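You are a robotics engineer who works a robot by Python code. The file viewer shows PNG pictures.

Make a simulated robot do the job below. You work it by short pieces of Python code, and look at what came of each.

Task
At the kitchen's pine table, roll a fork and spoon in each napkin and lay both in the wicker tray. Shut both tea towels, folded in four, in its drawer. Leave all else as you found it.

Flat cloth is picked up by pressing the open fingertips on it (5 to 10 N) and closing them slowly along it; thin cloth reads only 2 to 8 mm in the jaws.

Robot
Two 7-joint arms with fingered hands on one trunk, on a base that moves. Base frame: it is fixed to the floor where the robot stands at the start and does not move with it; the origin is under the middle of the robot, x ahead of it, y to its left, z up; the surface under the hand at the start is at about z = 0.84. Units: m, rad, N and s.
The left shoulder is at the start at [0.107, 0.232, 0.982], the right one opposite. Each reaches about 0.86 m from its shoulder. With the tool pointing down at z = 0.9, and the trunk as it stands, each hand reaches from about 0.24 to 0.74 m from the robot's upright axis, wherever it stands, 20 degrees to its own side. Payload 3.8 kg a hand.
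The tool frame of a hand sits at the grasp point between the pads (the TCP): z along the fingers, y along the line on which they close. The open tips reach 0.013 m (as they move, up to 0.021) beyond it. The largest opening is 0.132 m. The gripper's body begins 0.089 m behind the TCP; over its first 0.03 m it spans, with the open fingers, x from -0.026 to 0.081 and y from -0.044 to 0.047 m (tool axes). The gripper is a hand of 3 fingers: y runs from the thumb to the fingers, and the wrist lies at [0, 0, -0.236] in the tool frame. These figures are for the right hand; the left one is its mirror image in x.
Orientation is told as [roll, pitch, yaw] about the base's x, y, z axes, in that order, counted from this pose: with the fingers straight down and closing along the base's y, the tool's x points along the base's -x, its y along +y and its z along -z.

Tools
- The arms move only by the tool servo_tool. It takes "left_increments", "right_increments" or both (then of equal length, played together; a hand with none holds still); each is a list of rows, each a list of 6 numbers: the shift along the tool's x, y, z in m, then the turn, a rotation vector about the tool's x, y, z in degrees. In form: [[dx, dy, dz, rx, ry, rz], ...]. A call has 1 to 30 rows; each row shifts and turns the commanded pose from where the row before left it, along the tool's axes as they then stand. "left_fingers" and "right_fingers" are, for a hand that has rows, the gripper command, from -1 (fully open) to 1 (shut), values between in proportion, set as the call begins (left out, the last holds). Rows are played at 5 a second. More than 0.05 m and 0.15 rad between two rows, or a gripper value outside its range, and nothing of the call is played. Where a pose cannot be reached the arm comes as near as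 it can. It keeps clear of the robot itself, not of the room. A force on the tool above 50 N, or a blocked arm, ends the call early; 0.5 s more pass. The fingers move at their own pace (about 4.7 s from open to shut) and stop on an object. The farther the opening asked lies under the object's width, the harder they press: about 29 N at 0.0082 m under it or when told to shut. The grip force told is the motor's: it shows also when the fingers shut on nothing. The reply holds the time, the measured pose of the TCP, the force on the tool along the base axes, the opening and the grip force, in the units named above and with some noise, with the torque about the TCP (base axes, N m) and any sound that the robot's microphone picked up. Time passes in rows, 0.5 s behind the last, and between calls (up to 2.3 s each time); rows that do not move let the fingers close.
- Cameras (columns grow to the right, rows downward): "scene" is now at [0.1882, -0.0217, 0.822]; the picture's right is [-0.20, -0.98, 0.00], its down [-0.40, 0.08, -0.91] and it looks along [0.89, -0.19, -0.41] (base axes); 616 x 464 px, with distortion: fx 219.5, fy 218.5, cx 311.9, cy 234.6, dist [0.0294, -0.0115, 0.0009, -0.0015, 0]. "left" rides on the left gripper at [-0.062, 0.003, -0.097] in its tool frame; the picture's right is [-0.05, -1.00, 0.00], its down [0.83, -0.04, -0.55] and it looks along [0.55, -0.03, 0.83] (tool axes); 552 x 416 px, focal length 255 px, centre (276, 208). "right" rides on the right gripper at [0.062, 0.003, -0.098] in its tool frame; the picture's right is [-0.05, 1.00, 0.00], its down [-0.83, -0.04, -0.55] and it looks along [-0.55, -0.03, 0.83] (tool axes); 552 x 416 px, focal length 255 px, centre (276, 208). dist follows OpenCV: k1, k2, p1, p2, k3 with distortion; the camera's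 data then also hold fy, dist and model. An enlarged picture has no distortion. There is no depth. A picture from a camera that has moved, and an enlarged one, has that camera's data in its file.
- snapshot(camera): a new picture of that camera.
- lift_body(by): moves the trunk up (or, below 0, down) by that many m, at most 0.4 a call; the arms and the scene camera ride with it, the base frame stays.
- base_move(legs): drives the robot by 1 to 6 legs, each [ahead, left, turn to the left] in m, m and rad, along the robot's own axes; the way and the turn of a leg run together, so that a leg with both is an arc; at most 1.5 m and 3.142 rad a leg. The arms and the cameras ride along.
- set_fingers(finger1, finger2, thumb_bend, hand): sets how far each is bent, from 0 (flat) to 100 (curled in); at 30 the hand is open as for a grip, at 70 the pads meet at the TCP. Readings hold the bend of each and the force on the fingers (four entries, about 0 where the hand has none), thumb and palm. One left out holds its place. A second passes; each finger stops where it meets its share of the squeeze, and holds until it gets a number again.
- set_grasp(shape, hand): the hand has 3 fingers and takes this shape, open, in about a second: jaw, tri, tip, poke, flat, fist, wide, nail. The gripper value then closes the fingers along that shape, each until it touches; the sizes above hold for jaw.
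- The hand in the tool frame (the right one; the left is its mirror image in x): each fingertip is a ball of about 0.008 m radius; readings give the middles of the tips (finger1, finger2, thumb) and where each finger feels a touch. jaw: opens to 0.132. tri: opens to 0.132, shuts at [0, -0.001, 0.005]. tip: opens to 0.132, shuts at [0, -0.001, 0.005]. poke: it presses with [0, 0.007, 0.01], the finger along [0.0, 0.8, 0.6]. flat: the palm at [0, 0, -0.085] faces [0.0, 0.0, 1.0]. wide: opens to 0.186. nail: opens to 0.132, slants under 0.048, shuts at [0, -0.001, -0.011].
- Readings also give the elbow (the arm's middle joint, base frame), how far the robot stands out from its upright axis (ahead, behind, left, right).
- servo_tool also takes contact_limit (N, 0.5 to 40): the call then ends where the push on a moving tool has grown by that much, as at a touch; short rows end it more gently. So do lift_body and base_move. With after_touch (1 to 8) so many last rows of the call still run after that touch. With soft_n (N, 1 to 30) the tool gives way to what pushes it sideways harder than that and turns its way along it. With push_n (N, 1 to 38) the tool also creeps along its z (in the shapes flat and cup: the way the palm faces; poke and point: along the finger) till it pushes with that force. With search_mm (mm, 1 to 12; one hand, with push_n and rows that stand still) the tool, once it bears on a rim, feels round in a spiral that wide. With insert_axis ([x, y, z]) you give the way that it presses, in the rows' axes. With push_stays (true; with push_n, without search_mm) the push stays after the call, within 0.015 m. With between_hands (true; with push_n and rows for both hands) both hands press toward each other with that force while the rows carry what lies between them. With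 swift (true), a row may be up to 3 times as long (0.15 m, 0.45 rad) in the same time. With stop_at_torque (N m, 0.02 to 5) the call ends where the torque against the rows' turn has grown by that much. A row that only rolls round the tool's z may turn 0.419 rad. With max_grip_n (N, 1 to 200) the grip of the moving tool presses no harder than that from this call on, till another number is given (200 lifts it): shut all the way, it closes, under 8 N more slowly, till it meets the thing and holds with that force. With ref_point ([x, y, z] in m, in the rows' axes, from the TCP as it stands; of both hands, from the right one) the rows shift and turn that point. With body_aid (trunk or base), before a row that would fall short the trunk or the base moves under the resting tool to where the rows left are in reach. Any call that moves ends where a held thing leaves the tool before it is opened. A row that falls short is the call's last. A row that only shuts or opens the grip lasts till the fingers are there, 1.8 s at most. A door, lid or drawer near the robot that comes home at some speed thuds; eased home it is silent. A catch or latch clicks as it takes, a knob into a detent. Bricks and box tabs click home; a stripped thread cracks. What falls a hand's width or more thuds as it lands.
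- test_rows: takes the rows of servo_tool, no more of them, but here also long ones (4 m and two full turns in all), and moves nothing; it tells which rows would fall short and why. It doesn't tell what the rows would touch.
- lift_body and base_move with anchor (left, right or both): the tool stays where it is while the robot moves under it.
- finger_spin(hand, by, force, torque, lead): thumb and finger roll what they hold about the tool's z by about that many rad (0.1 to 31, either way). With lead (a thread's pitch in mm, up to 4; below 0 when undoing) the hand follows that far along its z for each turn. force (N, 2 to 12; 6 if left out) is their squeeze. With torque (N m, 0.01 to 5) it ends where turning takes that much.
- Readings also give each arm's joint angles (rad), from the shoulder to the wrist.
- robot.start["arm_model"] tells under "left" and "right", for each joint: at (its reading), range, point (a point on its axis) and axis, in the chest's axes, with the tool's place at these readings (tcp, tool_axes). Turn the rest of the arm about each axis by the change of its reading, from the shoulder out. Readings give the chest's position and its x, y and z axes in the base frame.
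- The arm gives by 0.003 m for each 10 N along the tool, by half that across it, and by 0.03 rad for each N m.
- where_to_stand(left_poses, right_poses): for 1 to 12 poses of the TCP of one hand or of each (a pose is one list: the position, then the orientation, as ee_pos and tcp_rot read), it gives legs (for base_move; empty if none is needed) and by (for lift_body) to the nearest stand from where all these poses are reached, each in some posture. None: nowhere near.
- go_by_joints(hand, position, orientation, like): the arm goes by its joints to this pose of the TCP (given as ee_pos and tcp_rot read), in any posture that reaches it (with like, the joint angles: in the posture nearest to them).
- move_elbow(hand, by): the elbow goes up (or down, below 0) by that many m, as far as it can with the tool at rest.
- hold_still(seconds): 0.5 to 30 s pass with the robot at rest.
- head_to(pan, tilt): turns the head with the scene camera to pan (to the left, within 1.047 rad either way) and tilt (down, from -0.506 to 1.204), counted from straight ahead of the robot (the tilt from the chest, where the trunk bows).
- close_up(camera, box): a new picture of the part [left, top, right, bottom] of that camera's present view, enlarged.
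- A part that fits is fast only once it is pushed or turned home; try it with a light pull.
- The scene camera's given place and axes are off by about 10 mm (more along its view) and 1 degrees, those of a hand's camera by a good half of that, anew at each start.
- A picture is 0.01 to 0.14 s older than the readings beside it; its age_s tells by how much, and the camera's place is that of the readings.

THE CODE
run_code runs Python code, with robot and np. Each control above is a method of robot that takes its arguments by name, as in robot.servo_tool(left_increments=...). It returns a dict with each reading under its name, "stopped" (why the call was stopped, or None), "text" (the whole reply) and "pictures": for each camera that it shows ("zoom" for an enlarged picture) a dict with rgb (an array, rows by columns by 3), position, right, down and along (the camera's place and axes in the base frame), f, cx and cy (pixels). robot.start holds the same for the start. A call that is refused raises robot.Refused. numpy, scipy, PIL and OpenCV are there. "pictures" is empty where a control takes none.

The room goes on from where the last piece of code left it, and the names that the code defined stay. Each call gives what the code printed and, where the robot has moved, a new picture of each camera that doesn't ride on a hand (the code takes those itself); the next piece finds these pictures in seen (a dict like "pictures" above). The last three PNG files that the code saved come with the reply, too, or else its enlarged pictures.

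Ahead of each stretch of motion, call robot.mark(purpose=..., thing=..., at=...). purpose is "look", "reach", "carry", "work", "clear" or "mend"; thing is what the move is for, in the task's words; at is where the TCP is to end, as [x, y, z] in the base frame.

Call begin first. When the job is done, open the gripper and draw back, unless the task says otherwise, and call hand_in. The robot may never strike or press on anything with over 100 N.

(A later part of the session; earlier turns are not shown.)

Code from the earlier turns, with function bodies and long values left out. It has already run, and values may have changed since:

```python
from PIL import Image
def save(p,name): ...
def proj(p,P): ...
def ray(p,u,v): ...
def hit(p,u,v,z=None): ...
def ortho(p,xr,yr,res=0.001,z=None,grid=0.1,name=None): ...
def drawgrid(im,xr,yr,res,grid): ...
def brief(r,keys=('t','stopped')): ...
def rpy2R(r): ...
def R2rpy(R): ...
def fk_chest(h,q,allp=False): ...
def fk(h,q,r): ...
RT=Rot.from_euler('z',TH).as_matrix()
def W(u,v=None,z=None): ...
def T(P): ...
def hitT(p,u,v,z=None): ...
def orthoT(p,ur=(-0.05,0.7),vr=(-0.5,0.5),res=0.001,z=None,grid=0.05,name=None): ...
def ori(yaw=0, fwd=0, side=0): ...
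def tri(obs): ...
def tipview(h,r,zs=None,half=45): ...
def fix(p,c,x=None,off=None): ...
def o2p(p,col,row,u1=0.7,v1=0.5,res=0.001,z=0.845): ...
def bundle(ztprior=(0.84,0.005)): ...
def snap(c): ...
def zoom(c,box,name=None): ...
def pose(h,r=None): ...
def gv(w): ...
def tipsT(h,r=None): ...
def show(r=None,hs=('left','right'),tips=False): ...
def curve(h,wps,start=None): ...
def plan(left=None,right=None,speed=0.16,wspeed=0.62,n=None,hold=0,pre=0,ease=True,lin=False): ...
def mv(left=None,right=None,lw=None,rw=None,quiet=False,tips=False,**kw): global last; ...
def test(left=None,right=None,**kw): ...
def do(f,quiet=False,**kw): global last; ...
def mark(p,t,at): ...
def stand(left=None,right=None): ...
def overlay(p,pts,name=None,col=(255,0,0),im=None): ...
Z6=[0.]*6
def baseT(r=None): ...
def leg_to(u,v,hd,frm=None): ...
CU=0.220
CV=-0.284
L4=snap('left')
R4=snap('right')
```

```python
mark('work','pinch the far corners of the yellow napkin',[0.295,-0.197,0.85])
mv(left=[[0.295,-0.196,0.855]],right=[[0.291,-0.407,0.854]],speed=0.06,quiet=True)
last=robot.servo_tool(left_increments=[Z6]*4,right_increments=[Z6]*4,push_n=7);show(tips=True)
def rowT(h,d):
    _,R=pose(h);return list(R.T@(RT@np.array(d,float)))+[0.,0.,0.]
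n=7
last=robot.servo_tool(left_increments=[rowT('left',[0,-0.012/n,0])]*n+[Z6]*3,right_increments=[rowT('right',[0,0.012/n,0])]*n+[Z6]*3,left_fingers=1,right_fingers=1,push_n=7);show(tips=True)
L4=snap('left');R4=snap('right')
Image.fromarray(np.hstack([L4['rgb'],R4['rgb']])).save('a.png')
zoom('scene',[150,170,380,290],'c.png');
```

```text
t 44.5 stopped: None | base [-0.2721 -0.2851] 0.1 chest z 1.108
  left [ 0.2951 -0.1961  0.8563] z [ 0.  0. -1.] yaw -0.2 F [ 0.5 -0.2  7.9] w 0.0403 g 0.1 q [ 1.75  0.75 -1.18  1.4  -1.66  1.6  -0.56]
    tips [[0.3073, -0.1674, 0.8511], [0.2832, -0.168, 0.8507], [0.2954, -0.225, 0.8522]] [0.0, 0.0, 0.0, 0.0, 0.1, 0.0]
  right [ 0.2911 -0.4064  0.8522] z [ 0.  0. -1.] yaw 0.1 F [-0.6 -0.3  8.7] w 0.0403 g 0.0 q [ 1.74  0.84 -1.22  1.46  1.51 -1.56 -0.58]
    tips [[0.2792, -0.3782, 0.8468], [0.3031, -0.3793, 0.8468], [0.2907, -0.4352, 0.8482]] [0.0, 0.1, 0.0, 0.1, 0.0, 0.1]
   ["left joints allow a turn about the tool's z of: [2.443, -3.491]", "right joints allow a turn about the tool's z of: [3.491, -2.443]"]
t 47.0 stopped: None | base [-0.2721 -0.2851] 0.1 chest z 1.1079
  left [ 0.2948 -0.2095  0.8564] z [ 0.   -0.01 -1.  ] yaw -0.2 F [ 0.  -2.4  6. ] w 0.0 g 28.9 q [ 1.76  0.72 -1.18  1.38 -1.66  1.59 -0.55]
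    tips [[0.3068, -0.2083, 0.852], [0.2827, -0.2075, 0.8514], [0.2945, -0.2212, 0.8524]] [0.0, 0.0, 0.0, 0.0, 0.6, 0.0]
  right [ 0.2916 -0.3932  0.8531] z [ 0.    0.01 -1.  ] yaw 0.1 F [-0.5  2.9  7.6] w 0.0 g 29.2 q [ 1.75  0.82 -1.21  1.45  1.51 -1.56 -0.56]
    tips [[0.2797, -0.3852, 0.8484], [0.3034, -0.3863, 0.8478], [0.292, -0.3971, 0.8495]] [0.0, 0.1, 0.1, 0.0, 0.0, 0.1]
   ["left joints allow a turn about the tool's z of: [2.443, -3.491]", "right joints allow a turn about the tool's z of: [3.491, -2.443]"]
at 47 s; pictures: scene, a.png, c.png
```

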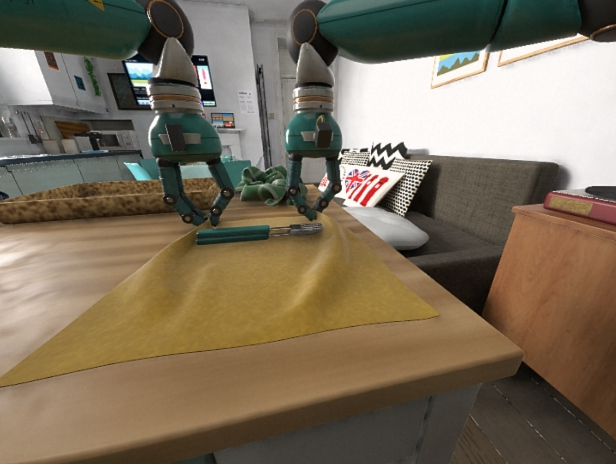

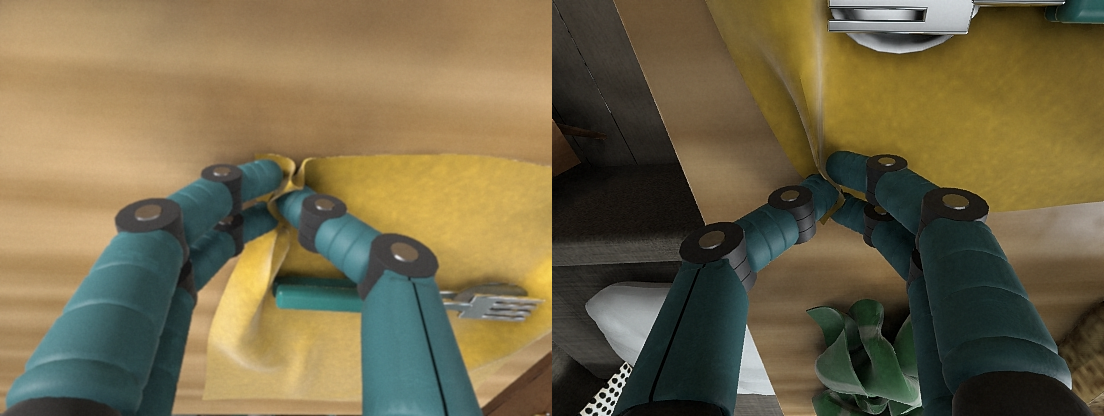

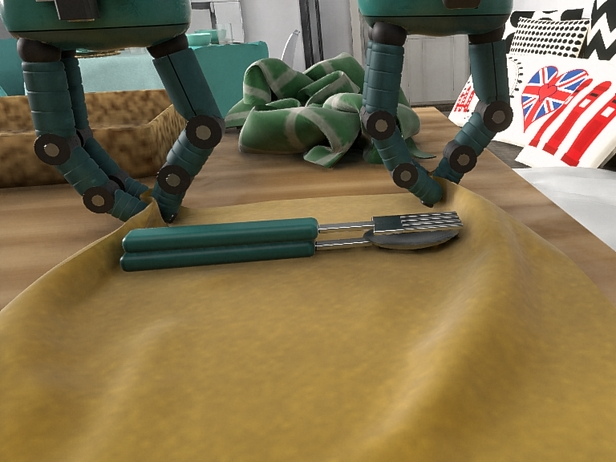

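```python
ZL=0.842;ZR=0.838   # table height as each arm feels it
def both(pts,vl,vr,yl=0,yr=0):
    L=[([u,vl,ZL+h],ori(yl,f)) for u,h,f in pts];R=[([u,vr,ZR+h],ori(yr,f)) for u,h,f in pts]
    return dict(left=L,right=R)
mark('work','roll the yellow napkin: far edge over the cutlery',[0.18,-0.21,0.87])
mv(**both([(0.284,0.036,8),(0.258,0.058,20),(0.228,0.064,30)],-0.2085,-0.3945),speed=0.08,wspeed=0.4)
def look(sb=None,name='a.png'):
    global LC,RC,SC
    LC=snap('left');RC=snap('right');SC=snap('scene')
    Image.fromarray(np.hstack([LC['rgb'],RC['rgb']])).save(name)
    if sb: zoom('scene',sb,'c.png')
look([150,150,380,290])
```

```text
t 49.8 stopped: None | base [-0.2721 -0.2851] 0.1 chest z 1.1078
  left [ 0.2284 -0.2081  0.9031] z [ 0.5   0.01 -0.87] yaw 0.2 F [ 0.3 -2.7 -0.4] w 0.0 g 29.0 q [ 1.76  0.92 -1.23  2.16 -2.12  1.61  0.05]
  right [ 0.2279 -0.3951  0.8984] z [ 0.5  -0.   -0.87] yaw -0.1 F [ 0.3  2.6 -0.5] w 0.0 g 28.9 q [ 1.73  1.03 -1.23  2.22  1.02 -1.55  0.01]
   ["left joints allow a turn about the tool's z of: [3.316, -3.316]", "right joints allow a turn about the tool's z of: [3.316, -3.491]"]
at 51 s; pictures: scene, a.png, c.png
```

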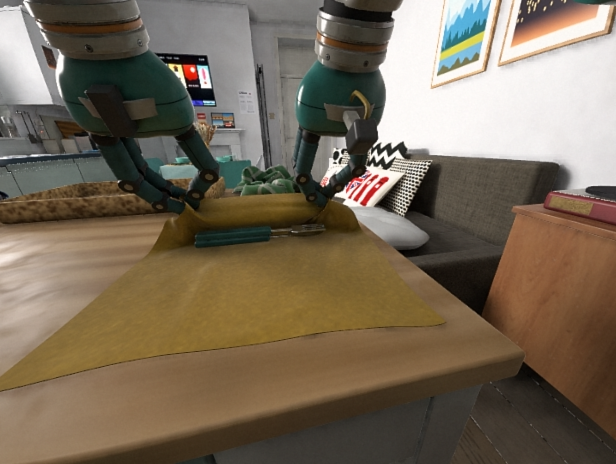

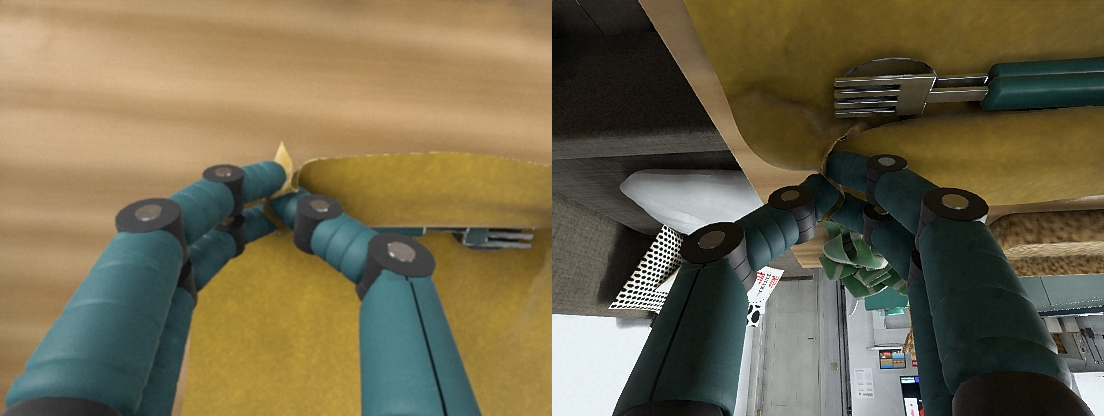

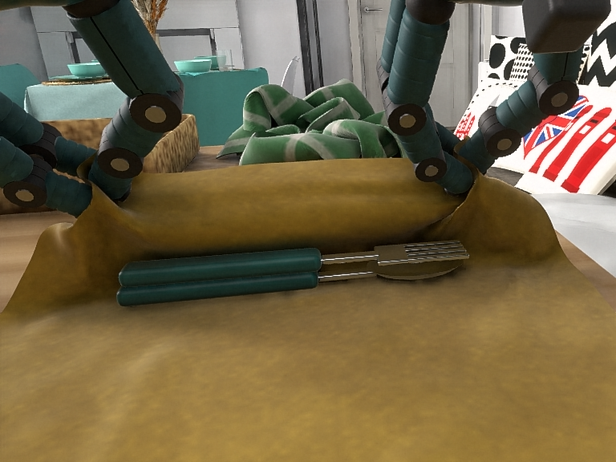

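```python
a=both([(0.195,0.056,38),(0.170,0.038,45),(0.158,0.026,45)],-0.2085,-0.3945)
test(**a,speed=0.06)
```

```text
9 every row is in reach
left fingertips at the last pose, as now bent (base frame): [[0.382, -0.221, 0.874], [0.366, -0.216, 0.856], [0.371, -0.228, 0.865]]
right fingertips at the last pose, as now bent (base frame): [[0.322, -0.39, 0.851], [0.338, -0.396, 0.868], [0.325, -0.404, 0.861]]
at 53 s; pictures: scene
```

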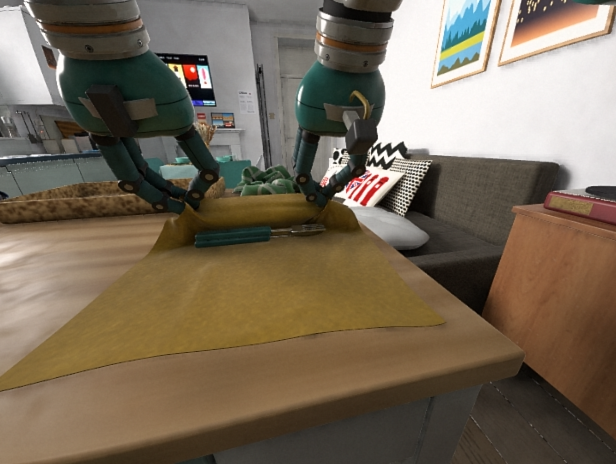

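```python
a=both([(0.195,0.058,38),(0.172,0.042,45),(0.160,0.030,45)],-0.2085,-0.3945)
mv(**a,speed=0.06)
look([130,170,400,320])
```

```text
t 59.2 stopped: None | base [-0.2721 -0.2852] 0.1 chest z 1.1074
  left [ 0.1596 -0.2088  0.871 ] z [ 0.7   0.   -0.71] yaw -0.1 F [-0.1 -1.6  0.3] w 0.0 g 29.1 q [ 1.77  0.82 -1.52  2.48 -2.53  1.8   0.46]
  right [ 0.1617 -0.3939  0.8679] z [ 0.71 -0.   -0.71] yaw -0.0 F [0.2 1.1 0.4] w 0.0 g 29.0 q [ 2.75  0.35 -2.56  2.51  0.56 -1.03  1.48]
   ["left joints allow a turn about the tool's z of: [4.538, -2.967]", "right joints allow a turn about the tool's z of: [0.0, -4.363]"]
at 59 s; pictures: scene, a.png, c.png
```

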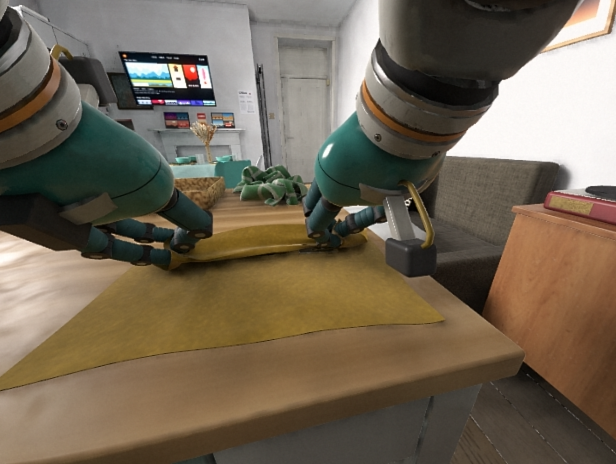

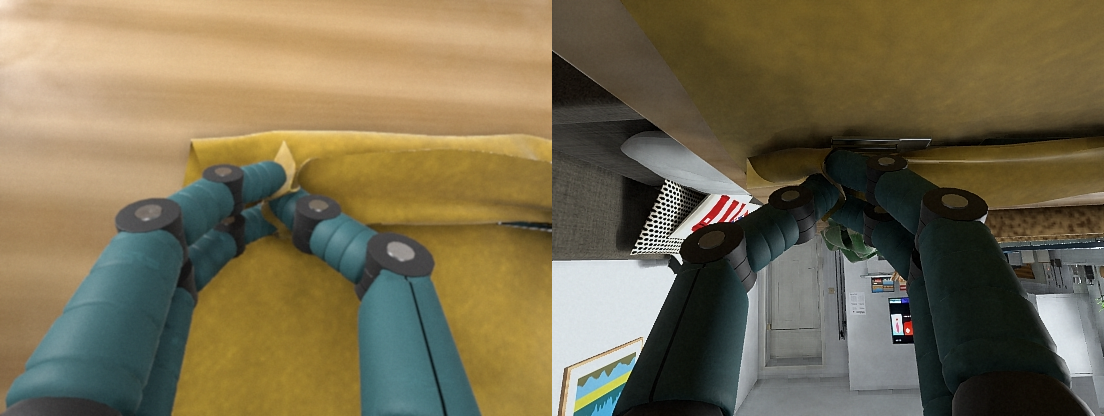

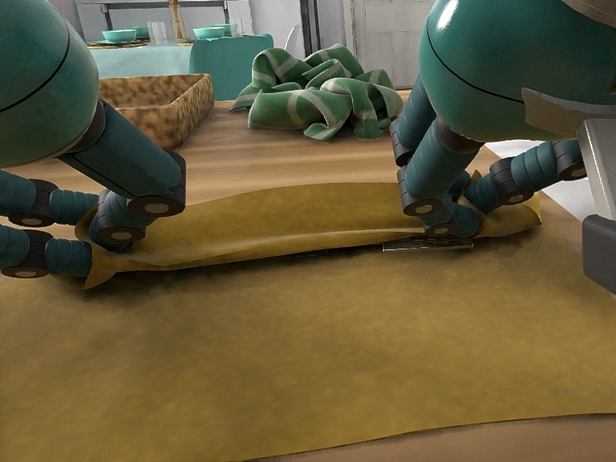

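```python
z=zoom('scene',[280,215,380,275],'a.png')
zr=zoom('right',[240,100,460,210],'b.png')
zl=zoom('left',[380,110,552,260],'c.png')
zs=zoom('scene',[130,170,400,320])
for uv in((383,250),(472,247)): print(hitT(zs,*uv,z=0.846))
for uv in((280,140),(378,141)): print(hitT(RC,*uv,z=0.846))
for uv in((192,140),(275,130),(500,137)): print(hitT(LC,*uv,z=0.855))
print(tri([(zs,383,250),(RC,378,141)]),tri([(zs,472,247),(RC,280,140)]))
```

```text
[ 0.1511 -0.3399  0.846 ]
[ 0.1439 -0.3842  0.846 ]
[ 0.1509 -0.3916  0.846 ]
[ 0.1568 -0.3463  0.846 ]
[ 0.1961 -0.1654  0.855 ]
[ 0.2042 -0.2104  0.855 ]
[ 0.2064 -0.339   0.855 ]
(array([ 0.1661, -0.342 ,  0.8398]), [array([ 0.1, -3.2]), array([ 0.7, -3.5])]) (array([ 0.1642, -0.3912,  0.8371]), [array([ 0.3, -4. ]), array([ 0.6, -4.4])])
at 59 s; pictures: a.png, b.png, c.png
```

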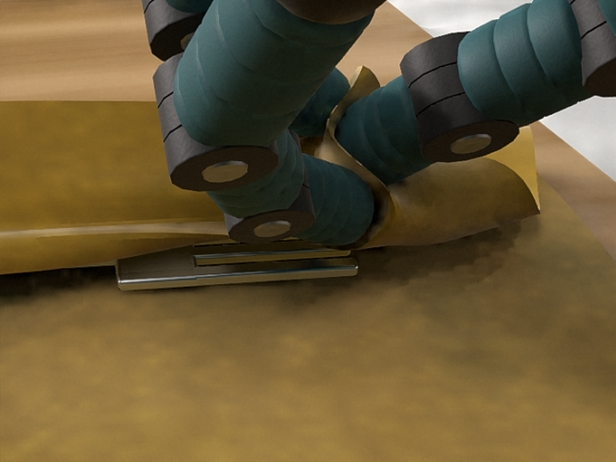

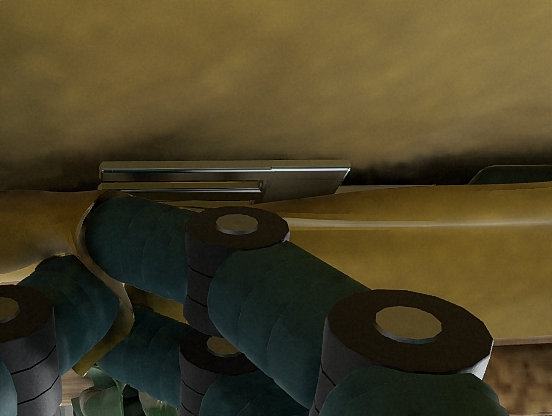

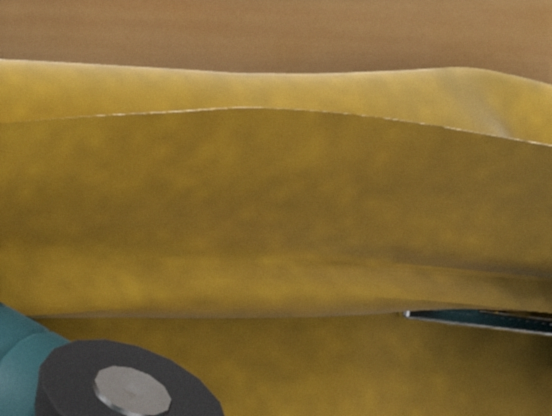

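```python
mark('clear','yellow napkin',[0.10,-0.20,0.92])
mv(left=[pose('left')[0]+[0,0,0.002]],right=[pose('right')[0]+[0,0,0.002]],lw=0.034,rw=0.034,n=1,hold=4,quiet=True)
a=dict(left=[([0.150,-0.205,0.905],ori(0,38)),([0.135,-0.20,0.93],ori(20,10))],right=[([0.150,-0.397,0.902],ori(0,38)),([0.135,-0.40,0.93],ori(20,10))])
mv(**a,speed=0.12)
look([130,170,400,320])
```

```text
t 61.2 stopped: None | base [-0.2721 -0.2851] 0.1 chest z 1.1081
  left [ 0.1576 -0.2071  0.8813] z [ 0.69  0.   -0.73] yaw 0.0 F [-0.2 -0.7  0. ] w 0.0344 g 0.0 q [ 1.81  0.84 -1.51  2.49 -2.46  1.78  0.47]
  right [ 0.1616 -0.3942  0.8689] z [ 0.71 -0.   -0.71] yaw -0.1 F [ 0.3 -0.3 -0.1] w 0.0355 g 0.0 q [ 2.75  0.35 -2.56  2.51  0.56 -1.03  1.48]
   ['right hand out of reach, approached as far as the arm can: row 1 (row 1: joint 3, 4 at its end (1 is at the shoulder); short by 0.01 m and 0.017 rad)', "left joints allow a turn about the tool's z of: [4.538, -2.793]", "right joints allow a turn about the tool's z of: [1.745, -4.363]"]
at 61 s; pictures: scene, a.png, c.png
```

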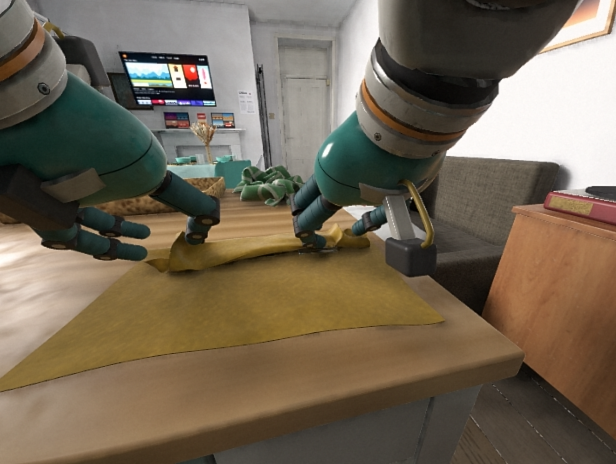

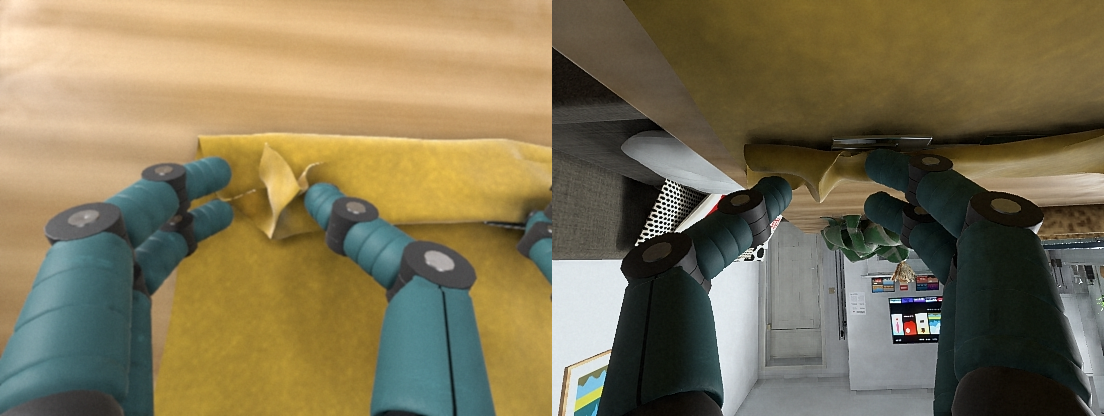

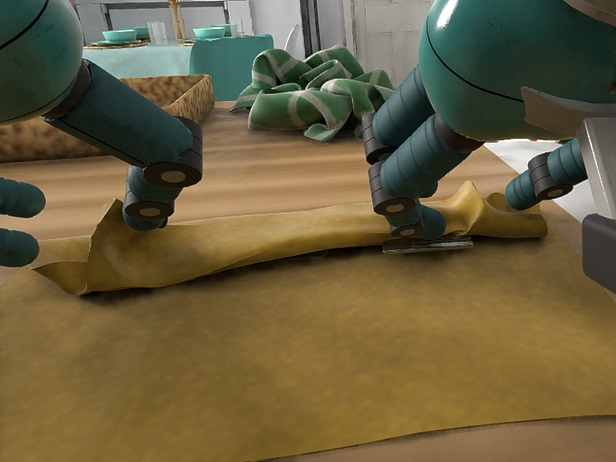

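```python
a=dict(left=[([0.162,-0.205,0.905],ori(0,25)),([0.15,-0.20,0.925],ori(0,0))],right=[([0.166,-0.395,0.895],ori(0,25)),([0.15,-0.40,0.922],ori(0,0))])
test(**a,speed=0.12)
```

```text
9 every row is in reach
left fingertips at the last pose, as now bent (base frame): [[0.384, -0.188, 0.92], [0.361, -0.182, 0.92], [0.359, -0.234, 0.921]]
right fingertips at the last pose, as now bent (base frame): [[0.31, -0.374, 0.918], [0.333, -0.381, 0.917], [0.308, -0.427, 0.918]]
at 61 s; pictures: scene
```

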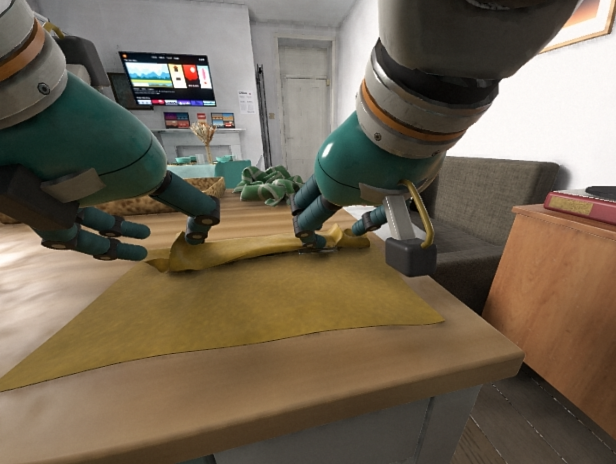

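```python
mv(**a,speed=0.12)
look([130,190,400,320])
Image.fromarray(np.hstack([orthoT(p,(0.0,0.28),(-0.48,-0.12),0.0006,z=0.848,grid=0.02) for p in(LC,RC)])).save('b.png')
print(last['left_elbow'],last['right_elbow'])
```

```text
t 63.5 stopped: None | base [-0.2721 -0.2851] 0.1 chest z 1.1086
  left [ 0.1499 -0.2005  0.925 ] z [-0. -0. -1.] yaw 0.0 F [-0.   0.1 -0.5] w 0.0344 g 0.0 q [ 1.88  0.97 -1.21  2.02 -1.45  1.6  -0.1 ]
  right [ 0.1498 -0.3999  0.9222] z [-0.01  0.   -1.  ] yaw 0.0 F [-0.   0.1  0.1] w 0.0355 g 0.1 q [ 2.64  0.97 -2.22  2.06  2.1  -0.93 -0.38]
   ["left joints allow a turn about the tool's z of: [2.793, -3.142]", "right joints allow a turn about the tool's z of: [3.665, -2.793]"]
[0.386, 0.0889, 1.1489] [0.1488, -0.589, 1.3242]
at 63 s; pictures: scene, a.png, c.png, b.png
```

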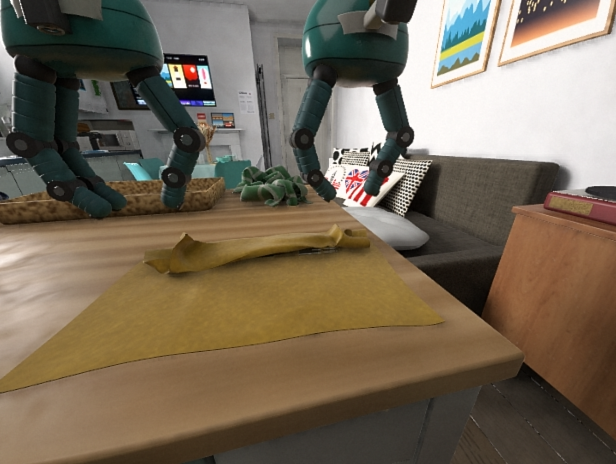

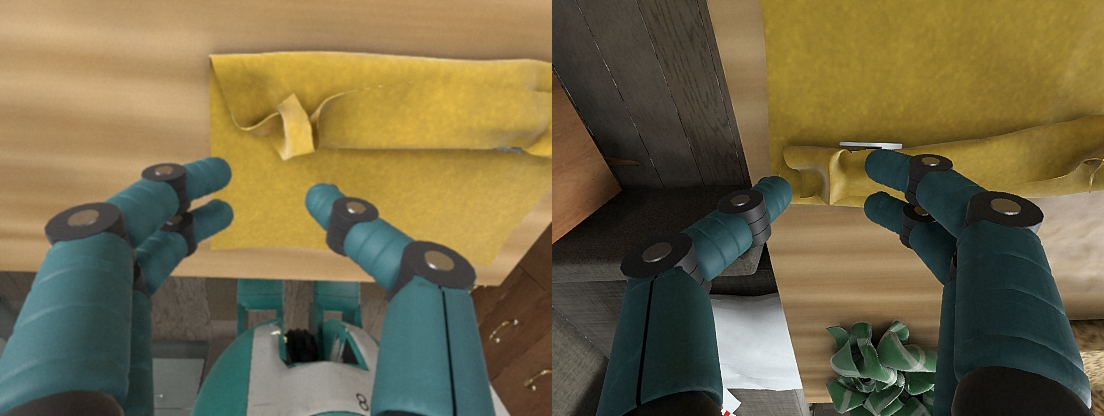

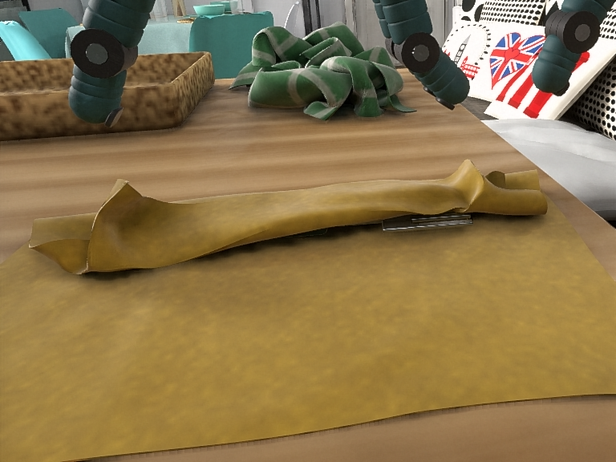

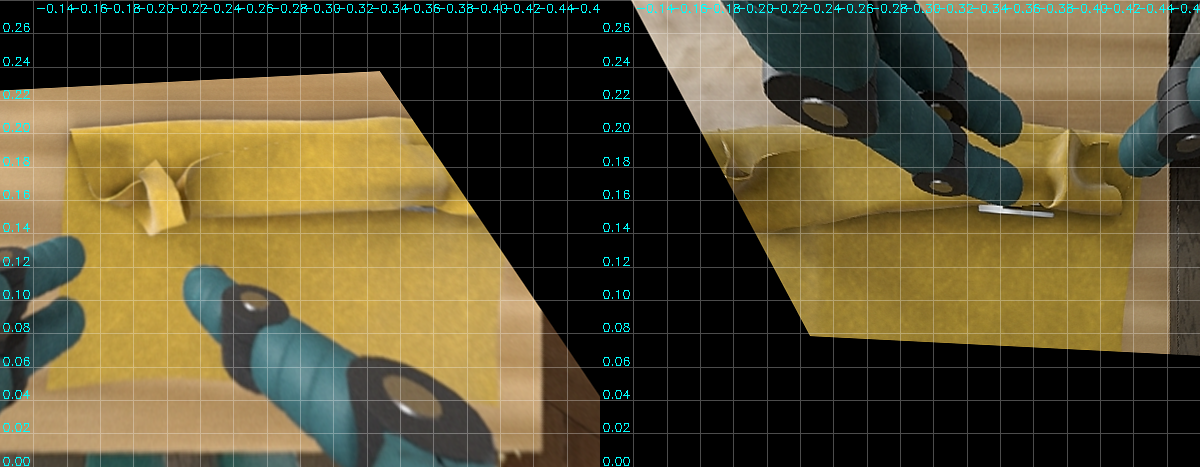

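```python
mark('reach','near edge of the yellow napkin',[0.068,-0.197,0.875])
a=dict(left=[([0.068,-0.197,0.88],ori(90))],right=[([0.066,-0.397,0.876],ori(90))])
test(**a)
mv(**a,lw=0.026,rw=0.026,tips=True)
look()
Image.fromarray(np.hstack([orthoT(p,(-0.02,0.24),(-0.48,-0.12),0.0006,z=z,grid=0.02) for p,z in((LC,ZL),(RC,ZR))])).save('b.png')
```

```text
15 every row is in reach
left fingertips at the last pose, as now bent (base frame): [[0.267, -0.166, 0.875], [0.261, -0.19, 0.875], [0.313, -0.191, 0.876]]
right fingertips at the last pose, as now bent (base frame): [[0.208, -0.382, 0.871], [0.214, -0.359, 0.871], [0.26, -0.384, 0.872]]
t 66.8 stopped: None | base [-0.2721 -0.2851] 0.1 chest z 1.1081
  left [ 0.0682 -0.1969  0.8797] z [ 0.  0. -1.] yaw 90.3 F [ 0.3 -0.2 -0.1] w 0.0264 g 0.0 q [ 1.84  0.98 -1.3   2.33 -1.55  1.5   1.75]
    tips [[0.0477, -0.1852, 0.8737], [0.0474, -0.2091, 0.8738], [0.0913, -0.1963, 0.8758]] [0.1, 0.0, 0.0, 0.0, 0.0, 0.0]
  right [ 0.0665 -0.3973  0.8759] z [ 0.  0. -1.] yaw 90.0 F [0.1 0.3 0.1] w 0.0258 g 0.0 q [ 2.41  1.04 -1.98  2.37  1.71 -0.99 -1.48]
    tips [[0.0447, -0.409, 0.871], [0.0449, -0.3852, 0.8715], [0.0881, -0.3968, 0.8724]] [0.0, 0.1, 0.0, 0.0, 0.0, 0.0]
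   ["left joints allow a turn about the tool's z of: [4.712, -1.222]", "right joints allow a turn about the tool's z of: [4.712, -1.571]"]
at 67 s; pictures: scene, a.png, b.png
```

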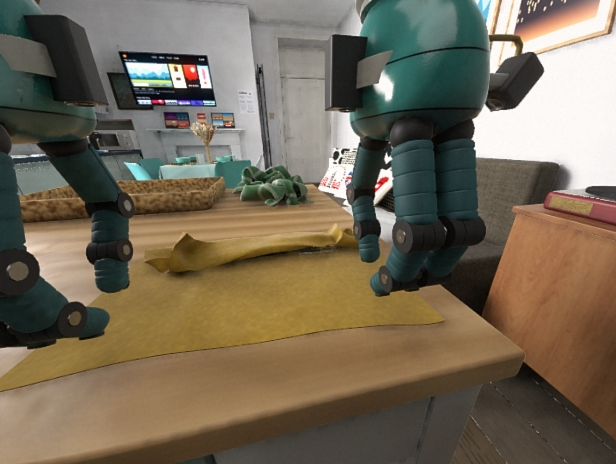

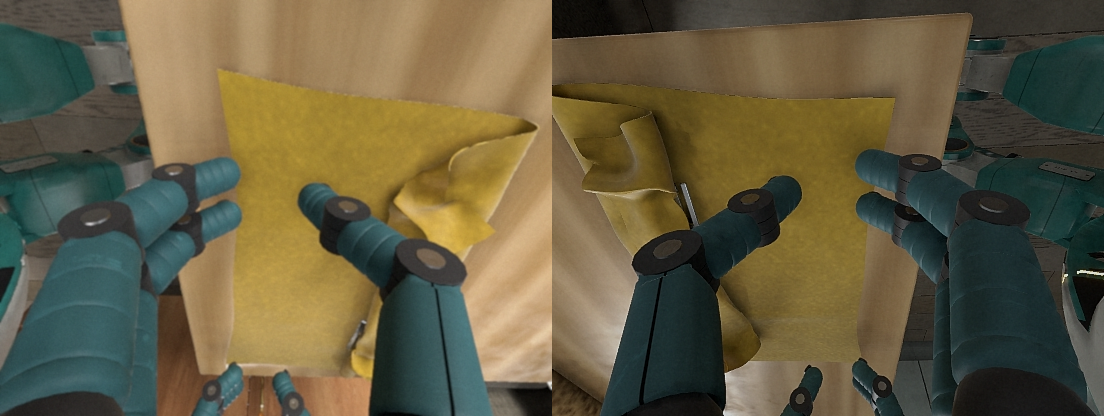

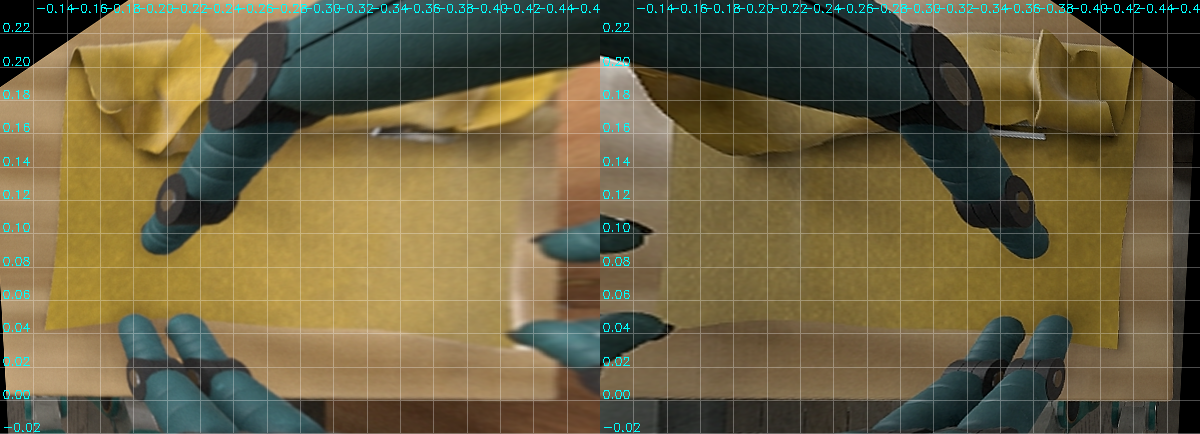

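```python
mark('work','pinch the near edge of the yellow napkin',[0.071,-0.19,0.856])
mv(left=[[0.071,-0.192,0.859]],right=[[0.063,-0.392,0.855]],speed=0.06,quiet=True)
last=robot.servo_tool(left_increments=[Z6]*3,right_increments=[Z6]*3,push_n=6);show(tips=True)
n=5
last=robot.servo_tool(left_increments=[rowT('left',[0.010/n,0,0])]*n+[Z6]*2,right_increments=[rowT('right',[0.010/n,0,0])]*n+[Z6]*2,left_fingers=1,right_fingers=1,push_n=6);show(tips=True)
look([20,200,480,420])
```

```text
t 69.0 stopped: None | base [-0.2721 -0.2851] 0.1 chest z 1.1074
  left [ 0.0709 -0.1919  0.8558] z [ 0.  0. -1.] yaw 90.1 F [-0.1  0.9  8.6] w 0.027 g 0.1 q [ 1.79  0.99 -1.33  2.32 -1.62  1.48  1.74]
    tips [[0.0505, -0.1802, 0.8498], [0.05, -0.2041, 0.8499], [0.094, -0.1914, 0.8519]] [0.0, 0.0, 0.1, 0.0, 0.0, 0.0]
  right [ 0.0626 -0.3918  0.8532] z [ 0. -0. -1.] yaw 89.8 F [-0.  -0.7  6.2] w 0.0262 g 0.1 q [ 2.38  0.98 -2.02  2.37  1.64 -0.95 -1.41]
    tips [[0.0428, -0.4032, 0.8485], [0.0411, -0.3796, 0.8489], [0.0843, -0.3914, 0.8496]] [0.0, 0.1, 0.0, 0.0, 0.1, 0.1]
   ["left joints allow a turn about the tool's z of: [4.712, -1.222]", "right joints allow a turn about the tool's z of: [4.538, -1.571]"]
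t 71.0 stopped: None | base [-0.2722 -0.2852] 0.1 chest z 1.1073
  left [ 0.0797 -0.193   0.8567] z [ 0.01 -0.   -1.  ] yaw 90.0 F [-0.8 -0.7  5.8] w 0.0 g 26.1 q [ 1.79  0.99 -1.33  2.29 -1.61  1.48  1.7 ]
    tips [[0.0749, -0.1812, 0.8507], [0.0772, -0.2048, 0.8509], [0.0884, -0.1925, 0.8523]] [0.0, 0.0, 0.0, 0.1, 0.1, 0.0]
  right [ 0.0717 -0.3913  0.8542] z [ 0.01  0.   -1.  ] yaw 89.9 F [-1.1  0.4  8.5] w 0.0 g 20.1 q [ 2.38  0.98 -2.01  2.34  1.66 -0.95 -1.44]
    tips [[0.0678, -0.4032, 0.8486], [0.0671, -0.3794, 0.8484], [0.0801, -0.3907, 0.8495]] [0.0, 0.0, 0.0, 0.0, 0.0, 0.0]
   ["left joints allow a turn about the tool's z of: [4.712, -1.222]", "right joints allow a turn about the tool's z of: [4.712, -1.571]"]
at 71 s; pictures: scene, a.png, c.png
```

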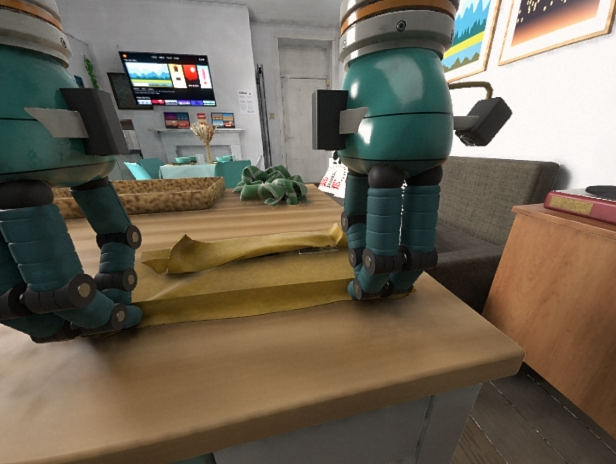

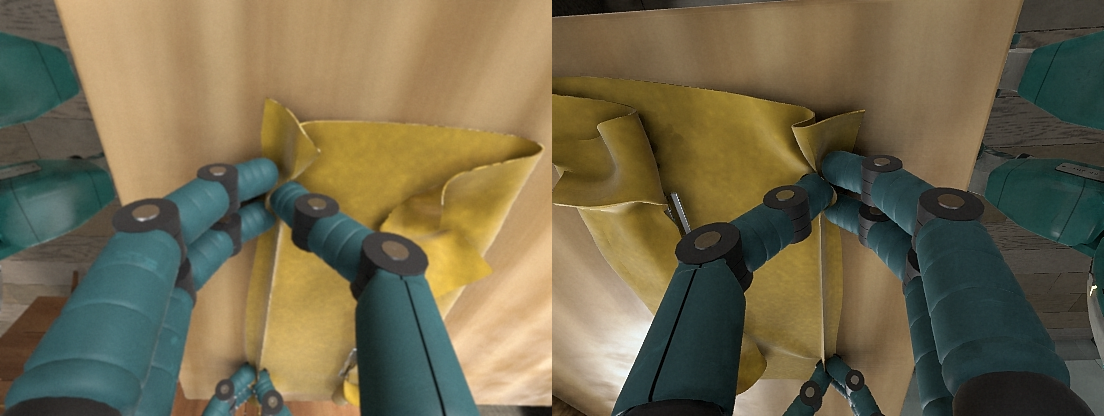

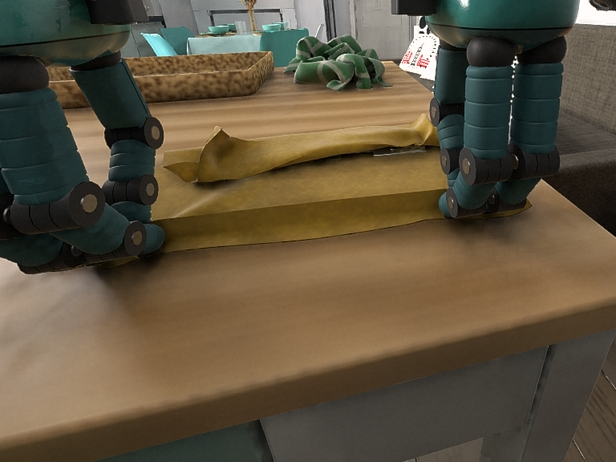

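```python
mark('work','roll the yellow napkin: second turn over the bundle',[0.225,-0.192,0.89])
def both2(pts,vl,vr,yl=90,yr=90,dul=0,dur=0):
    return dict(left=[([u+dul,vl,ZL+h],ori(yl,f)) for u,h,f in pts],right=[([u+dur,vr,ZR+h],ori(yr,f)) for u,h,f in pts])
a=both2([(0.088,0.045,0),(0.118,0.072,-5),(0.158,0.078,-14),(0.195,0.066,-22),(0.220,0.050,-25)],-0.1925,-0.3915,dul=0.002,dur=-0.001)
test(**a,speed=0.09)
mv(**a,speed=0.09)
look([110,170,420,320])
```

```text
13 every row is in reach
left fingertips at the last pose, as now bent (base frame): [[0.437, -0.206, 0.885], [0.431, -0.23, 0.885], [0.443, -0.22, 0.882]]
right fingertips at the last pose, as now bent (base frame): [[0.375, -0.422, 0.883], [0.382, -0.399, 0.882], [0.388, -0.413, 0.879]]
t 74.5 stopped: None | base [-0.2721 -0.2851] 0.1 chest z 1.1077
  left [ 0.2231 -0.1922  0.8885] z [-0.42  0.   -0.91] yaw 90.0 F [-0.2 -3.9 -0.1] w 0.0 g 29.0 q [ 1.85  0.72 -1.28  1.25 -1.22  1.81  0.96]
  right [ 0.2204 -0.3906  0.8858] z [-0.43  0.   -0.9 ] yaw 89.9 F [-0.4  3.8  0.3] w 0.0 g 28.7 q [ 2.15  0.76 -1.87  1.28  2.31 -1.52 -2.36]
   ["left joints allow a turn about the tool's z of: [4.014, -2.094]", "right joints allow a turn about the tool's z of: [5.585, -0.698]"]
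at 74 s; pictures: scene, a.png, c.png
```

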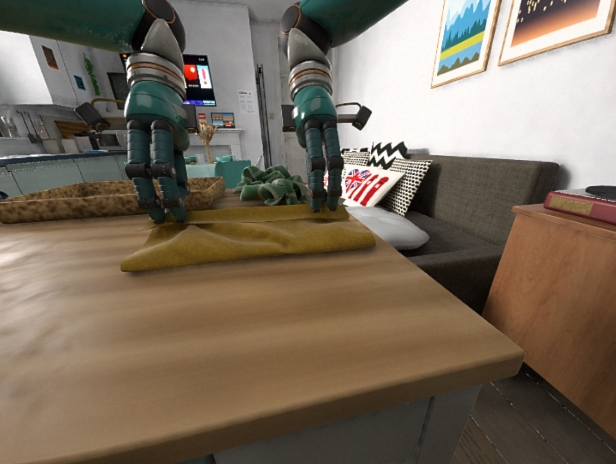

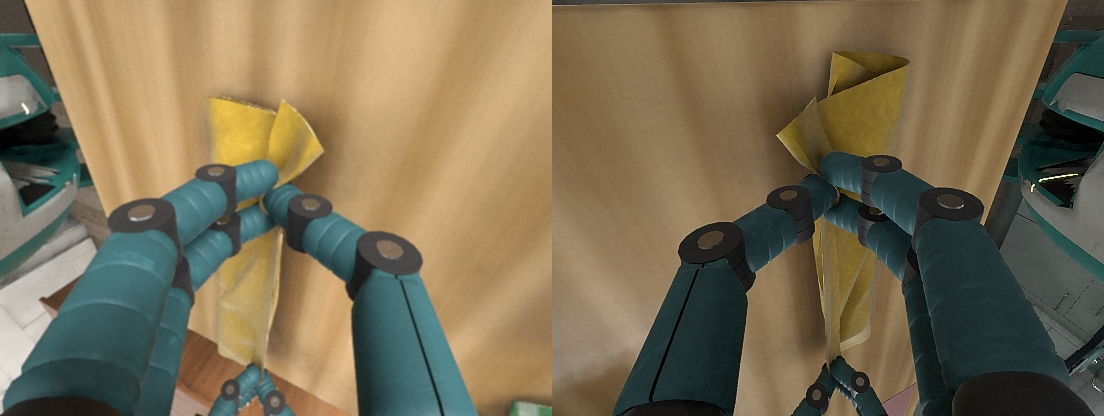

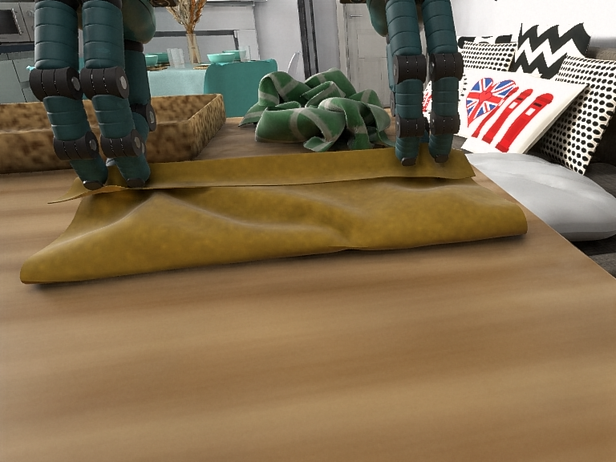

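```python
Image.fromarray(np.hstack([orthoT(p,(0.08,0.30),(-0.48,-0.12),0.0006,z=z,grid=0.02) for p,z in((LC,ZL+0.008),(RC,ZR+0.008))])).save('b.png')
zoom('right',[190,30,390,180],'a.png');zoom('left',[170,70,370,220],'c.png');
```

```text
at 74 s; pictures: b.png, a.png, c.png
```

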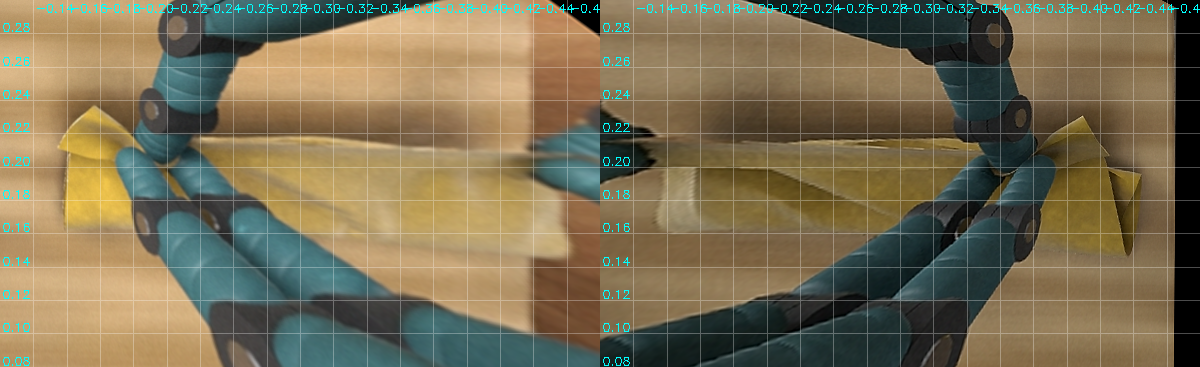

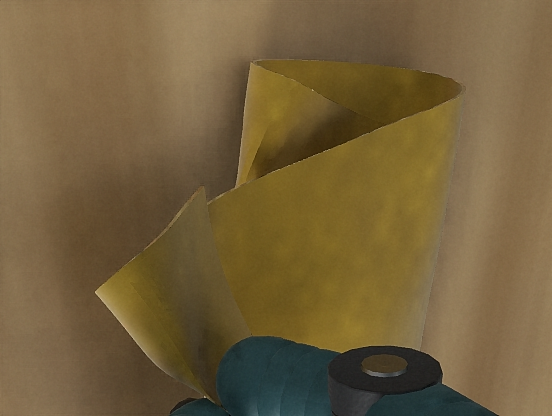

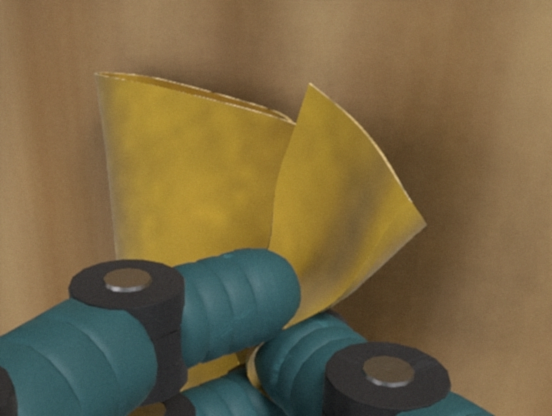

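```python
mark('work','roll the yellow napkin: draw the edge snug',[0.242,-0.192,0.865])
a=both2([(0.236,0.036,-25),(0.243,0.022,-25)],-0.193,-0.391,dul=0.002,dur=-0.002)
mv(**a,speed=0.05)
look([110,170,420,320])
Image.fromarray(np.hstack([orthoT(p,(0.1,0.32),(-0.48,-0.12),0.0006,z=z,grid=0.02) for p,z in((LC,ZL+0.008),(RC,ZR+0.008))])).save('b.png')
```

```text
t 76.2 stopped: None | base [-0.2721 -0.2851] 0.1 chest z 1.1077
  left [ 0.2451 -0.1933  0.8637] z [-0.42  0.   -0.91] yaw 89.9 F [-0.3 -3.   0.3] w 0.0 g 29.5 q [ 1.83  0.65 -1.31  1.09 -1.26  1.8   0.86]
  right [ 0.2412 -0.391   0.8597] z [-0.42 -0.   -0.91] yaw 90.0 F [-0.4  2.9  0.4] w 0.0 g 29.0 q [ 2.09  0.7  -1.86  1.15  2.28 -1.53 -2.42]
   ["left joints allow a turn about the tool's z of: [3.84, -2.269]", "right joints allow a turn about the tool's z of: [5.585, -0.698]"]
at 76 s; pictures: scene, a.png, c.png, b.png
```

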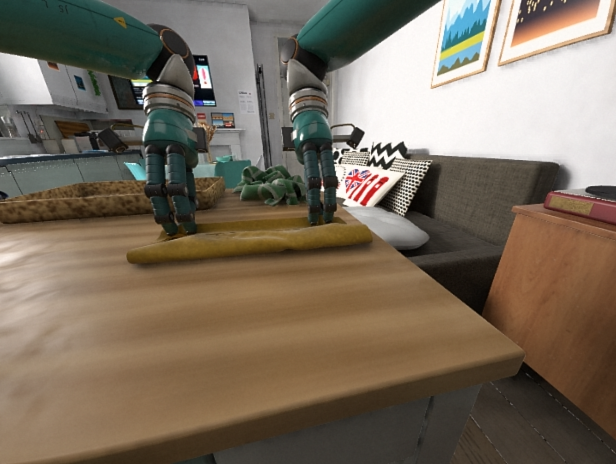

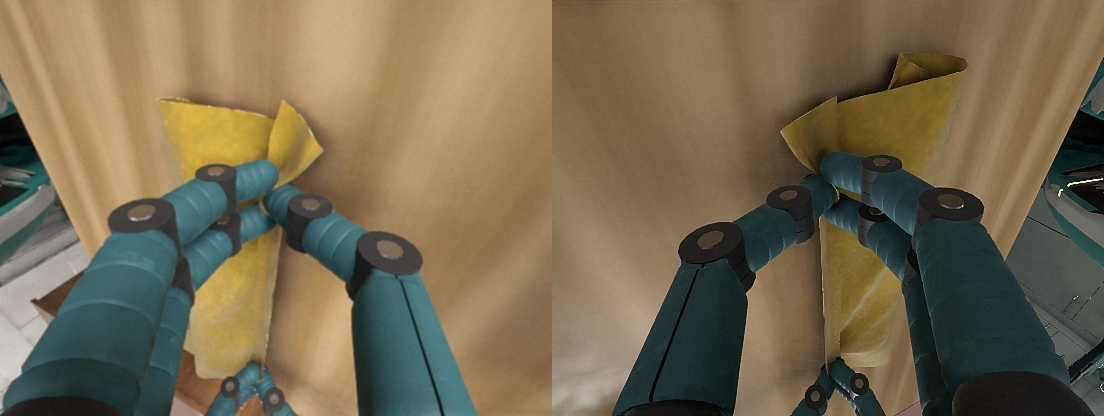

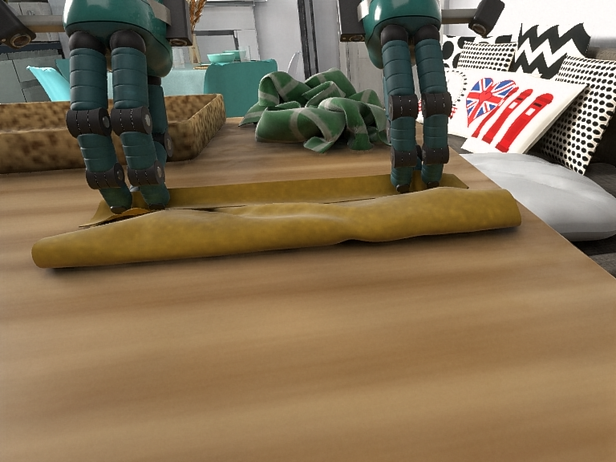

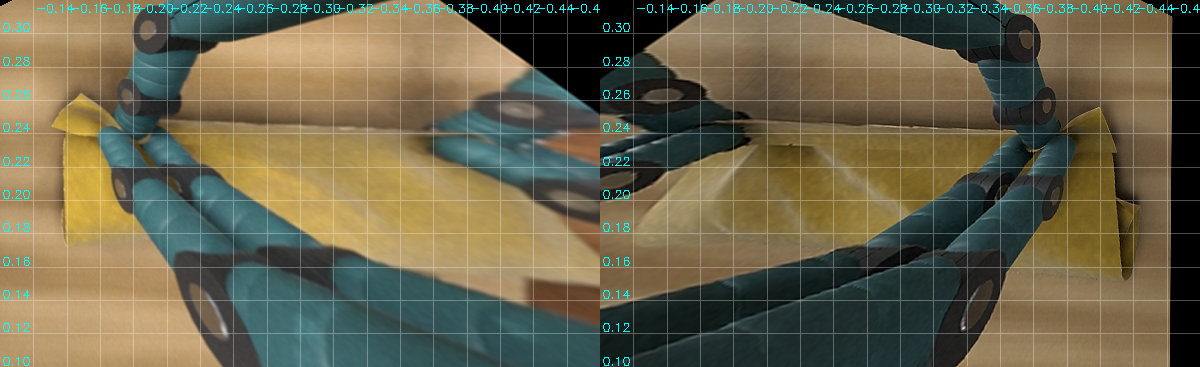

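```python
mark('clear','edge of the yellow napkin',[0.24,-0.2,0.89])
pl,_=pose('left');pr,_=pose('right')
mv(left=[pl+[0.003,0,0.003]],right=[pr+[0.003,0,0.003]],lw=0.02,rw=0.02,n=3,hold=0,quiet=True)
mark('reach','yellow roll',[0.19,-0.228,0.895])
mv(left=[([0.25,-0.197,0.893],ori(90,-18)),([0.192,-0.226,0.90],ori(90))],right=[([0.246,-0.388,0.889],ori(90,-18)),([0.182,-0.366,0.896],ori(90))],lw=0.054,rw=0.06,speed=0.08,tips=True)
look([110,170,420,320])
Image.fromarray(np.hstack([orthoT(p,(0.1,0.32),(-0.48,-0.12),0.0006,z=z,grid=0.02) for p,z in((LC,ZL+0.008),(RC,ZR+0.008))])).save('b.png')
```

```text
t 79.2 stopped: None | base [-0.2721 -0.2851] 0.1 chest z 1.1083
  left [ 0.1916 -0.2261  0.9002] z [-0.  0. -1.] yaw 90.2 F [ 0.3  0.1 -0.2] w 0.054 g 0.1 q [ 1.91  0.86 -1.3   1.83 -1.49  1.54  1.39]
    tips [[0.1566, -0.2141, 0.8953], [0.1568, -0.2382, 0.8952], [0.2273, -0.2259, 0.8958]] [0.1, 0.0, 0.1, 0.0, 0.0, 0.1]
  right [ 0.182  -0.3661  0.8961] z [ 0.  0. -1.] yaw 90.1 F [-0.1  0.2  0. ] w 0.0593 g 0.0 q [ 2.38  0.91 -1.95  1.91  1.94 -1.08 -1.86]
    tips [[0.1439, -0.3779, 0.8911], [0.144, -0.3544, 0.8916], [0.2214, -0.3658, 0.8929]] [0.0, 0.0, 0.1, 0.0, 0.1, 0.0]
   ["left joints allow a turn about the tool's z of: [4.363, -1.571]", "right joints allow a turn about the tool's z of: [5.236, -1.222]"]
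at 79 s; pictures: scene, a.png, c.png, b.png
```

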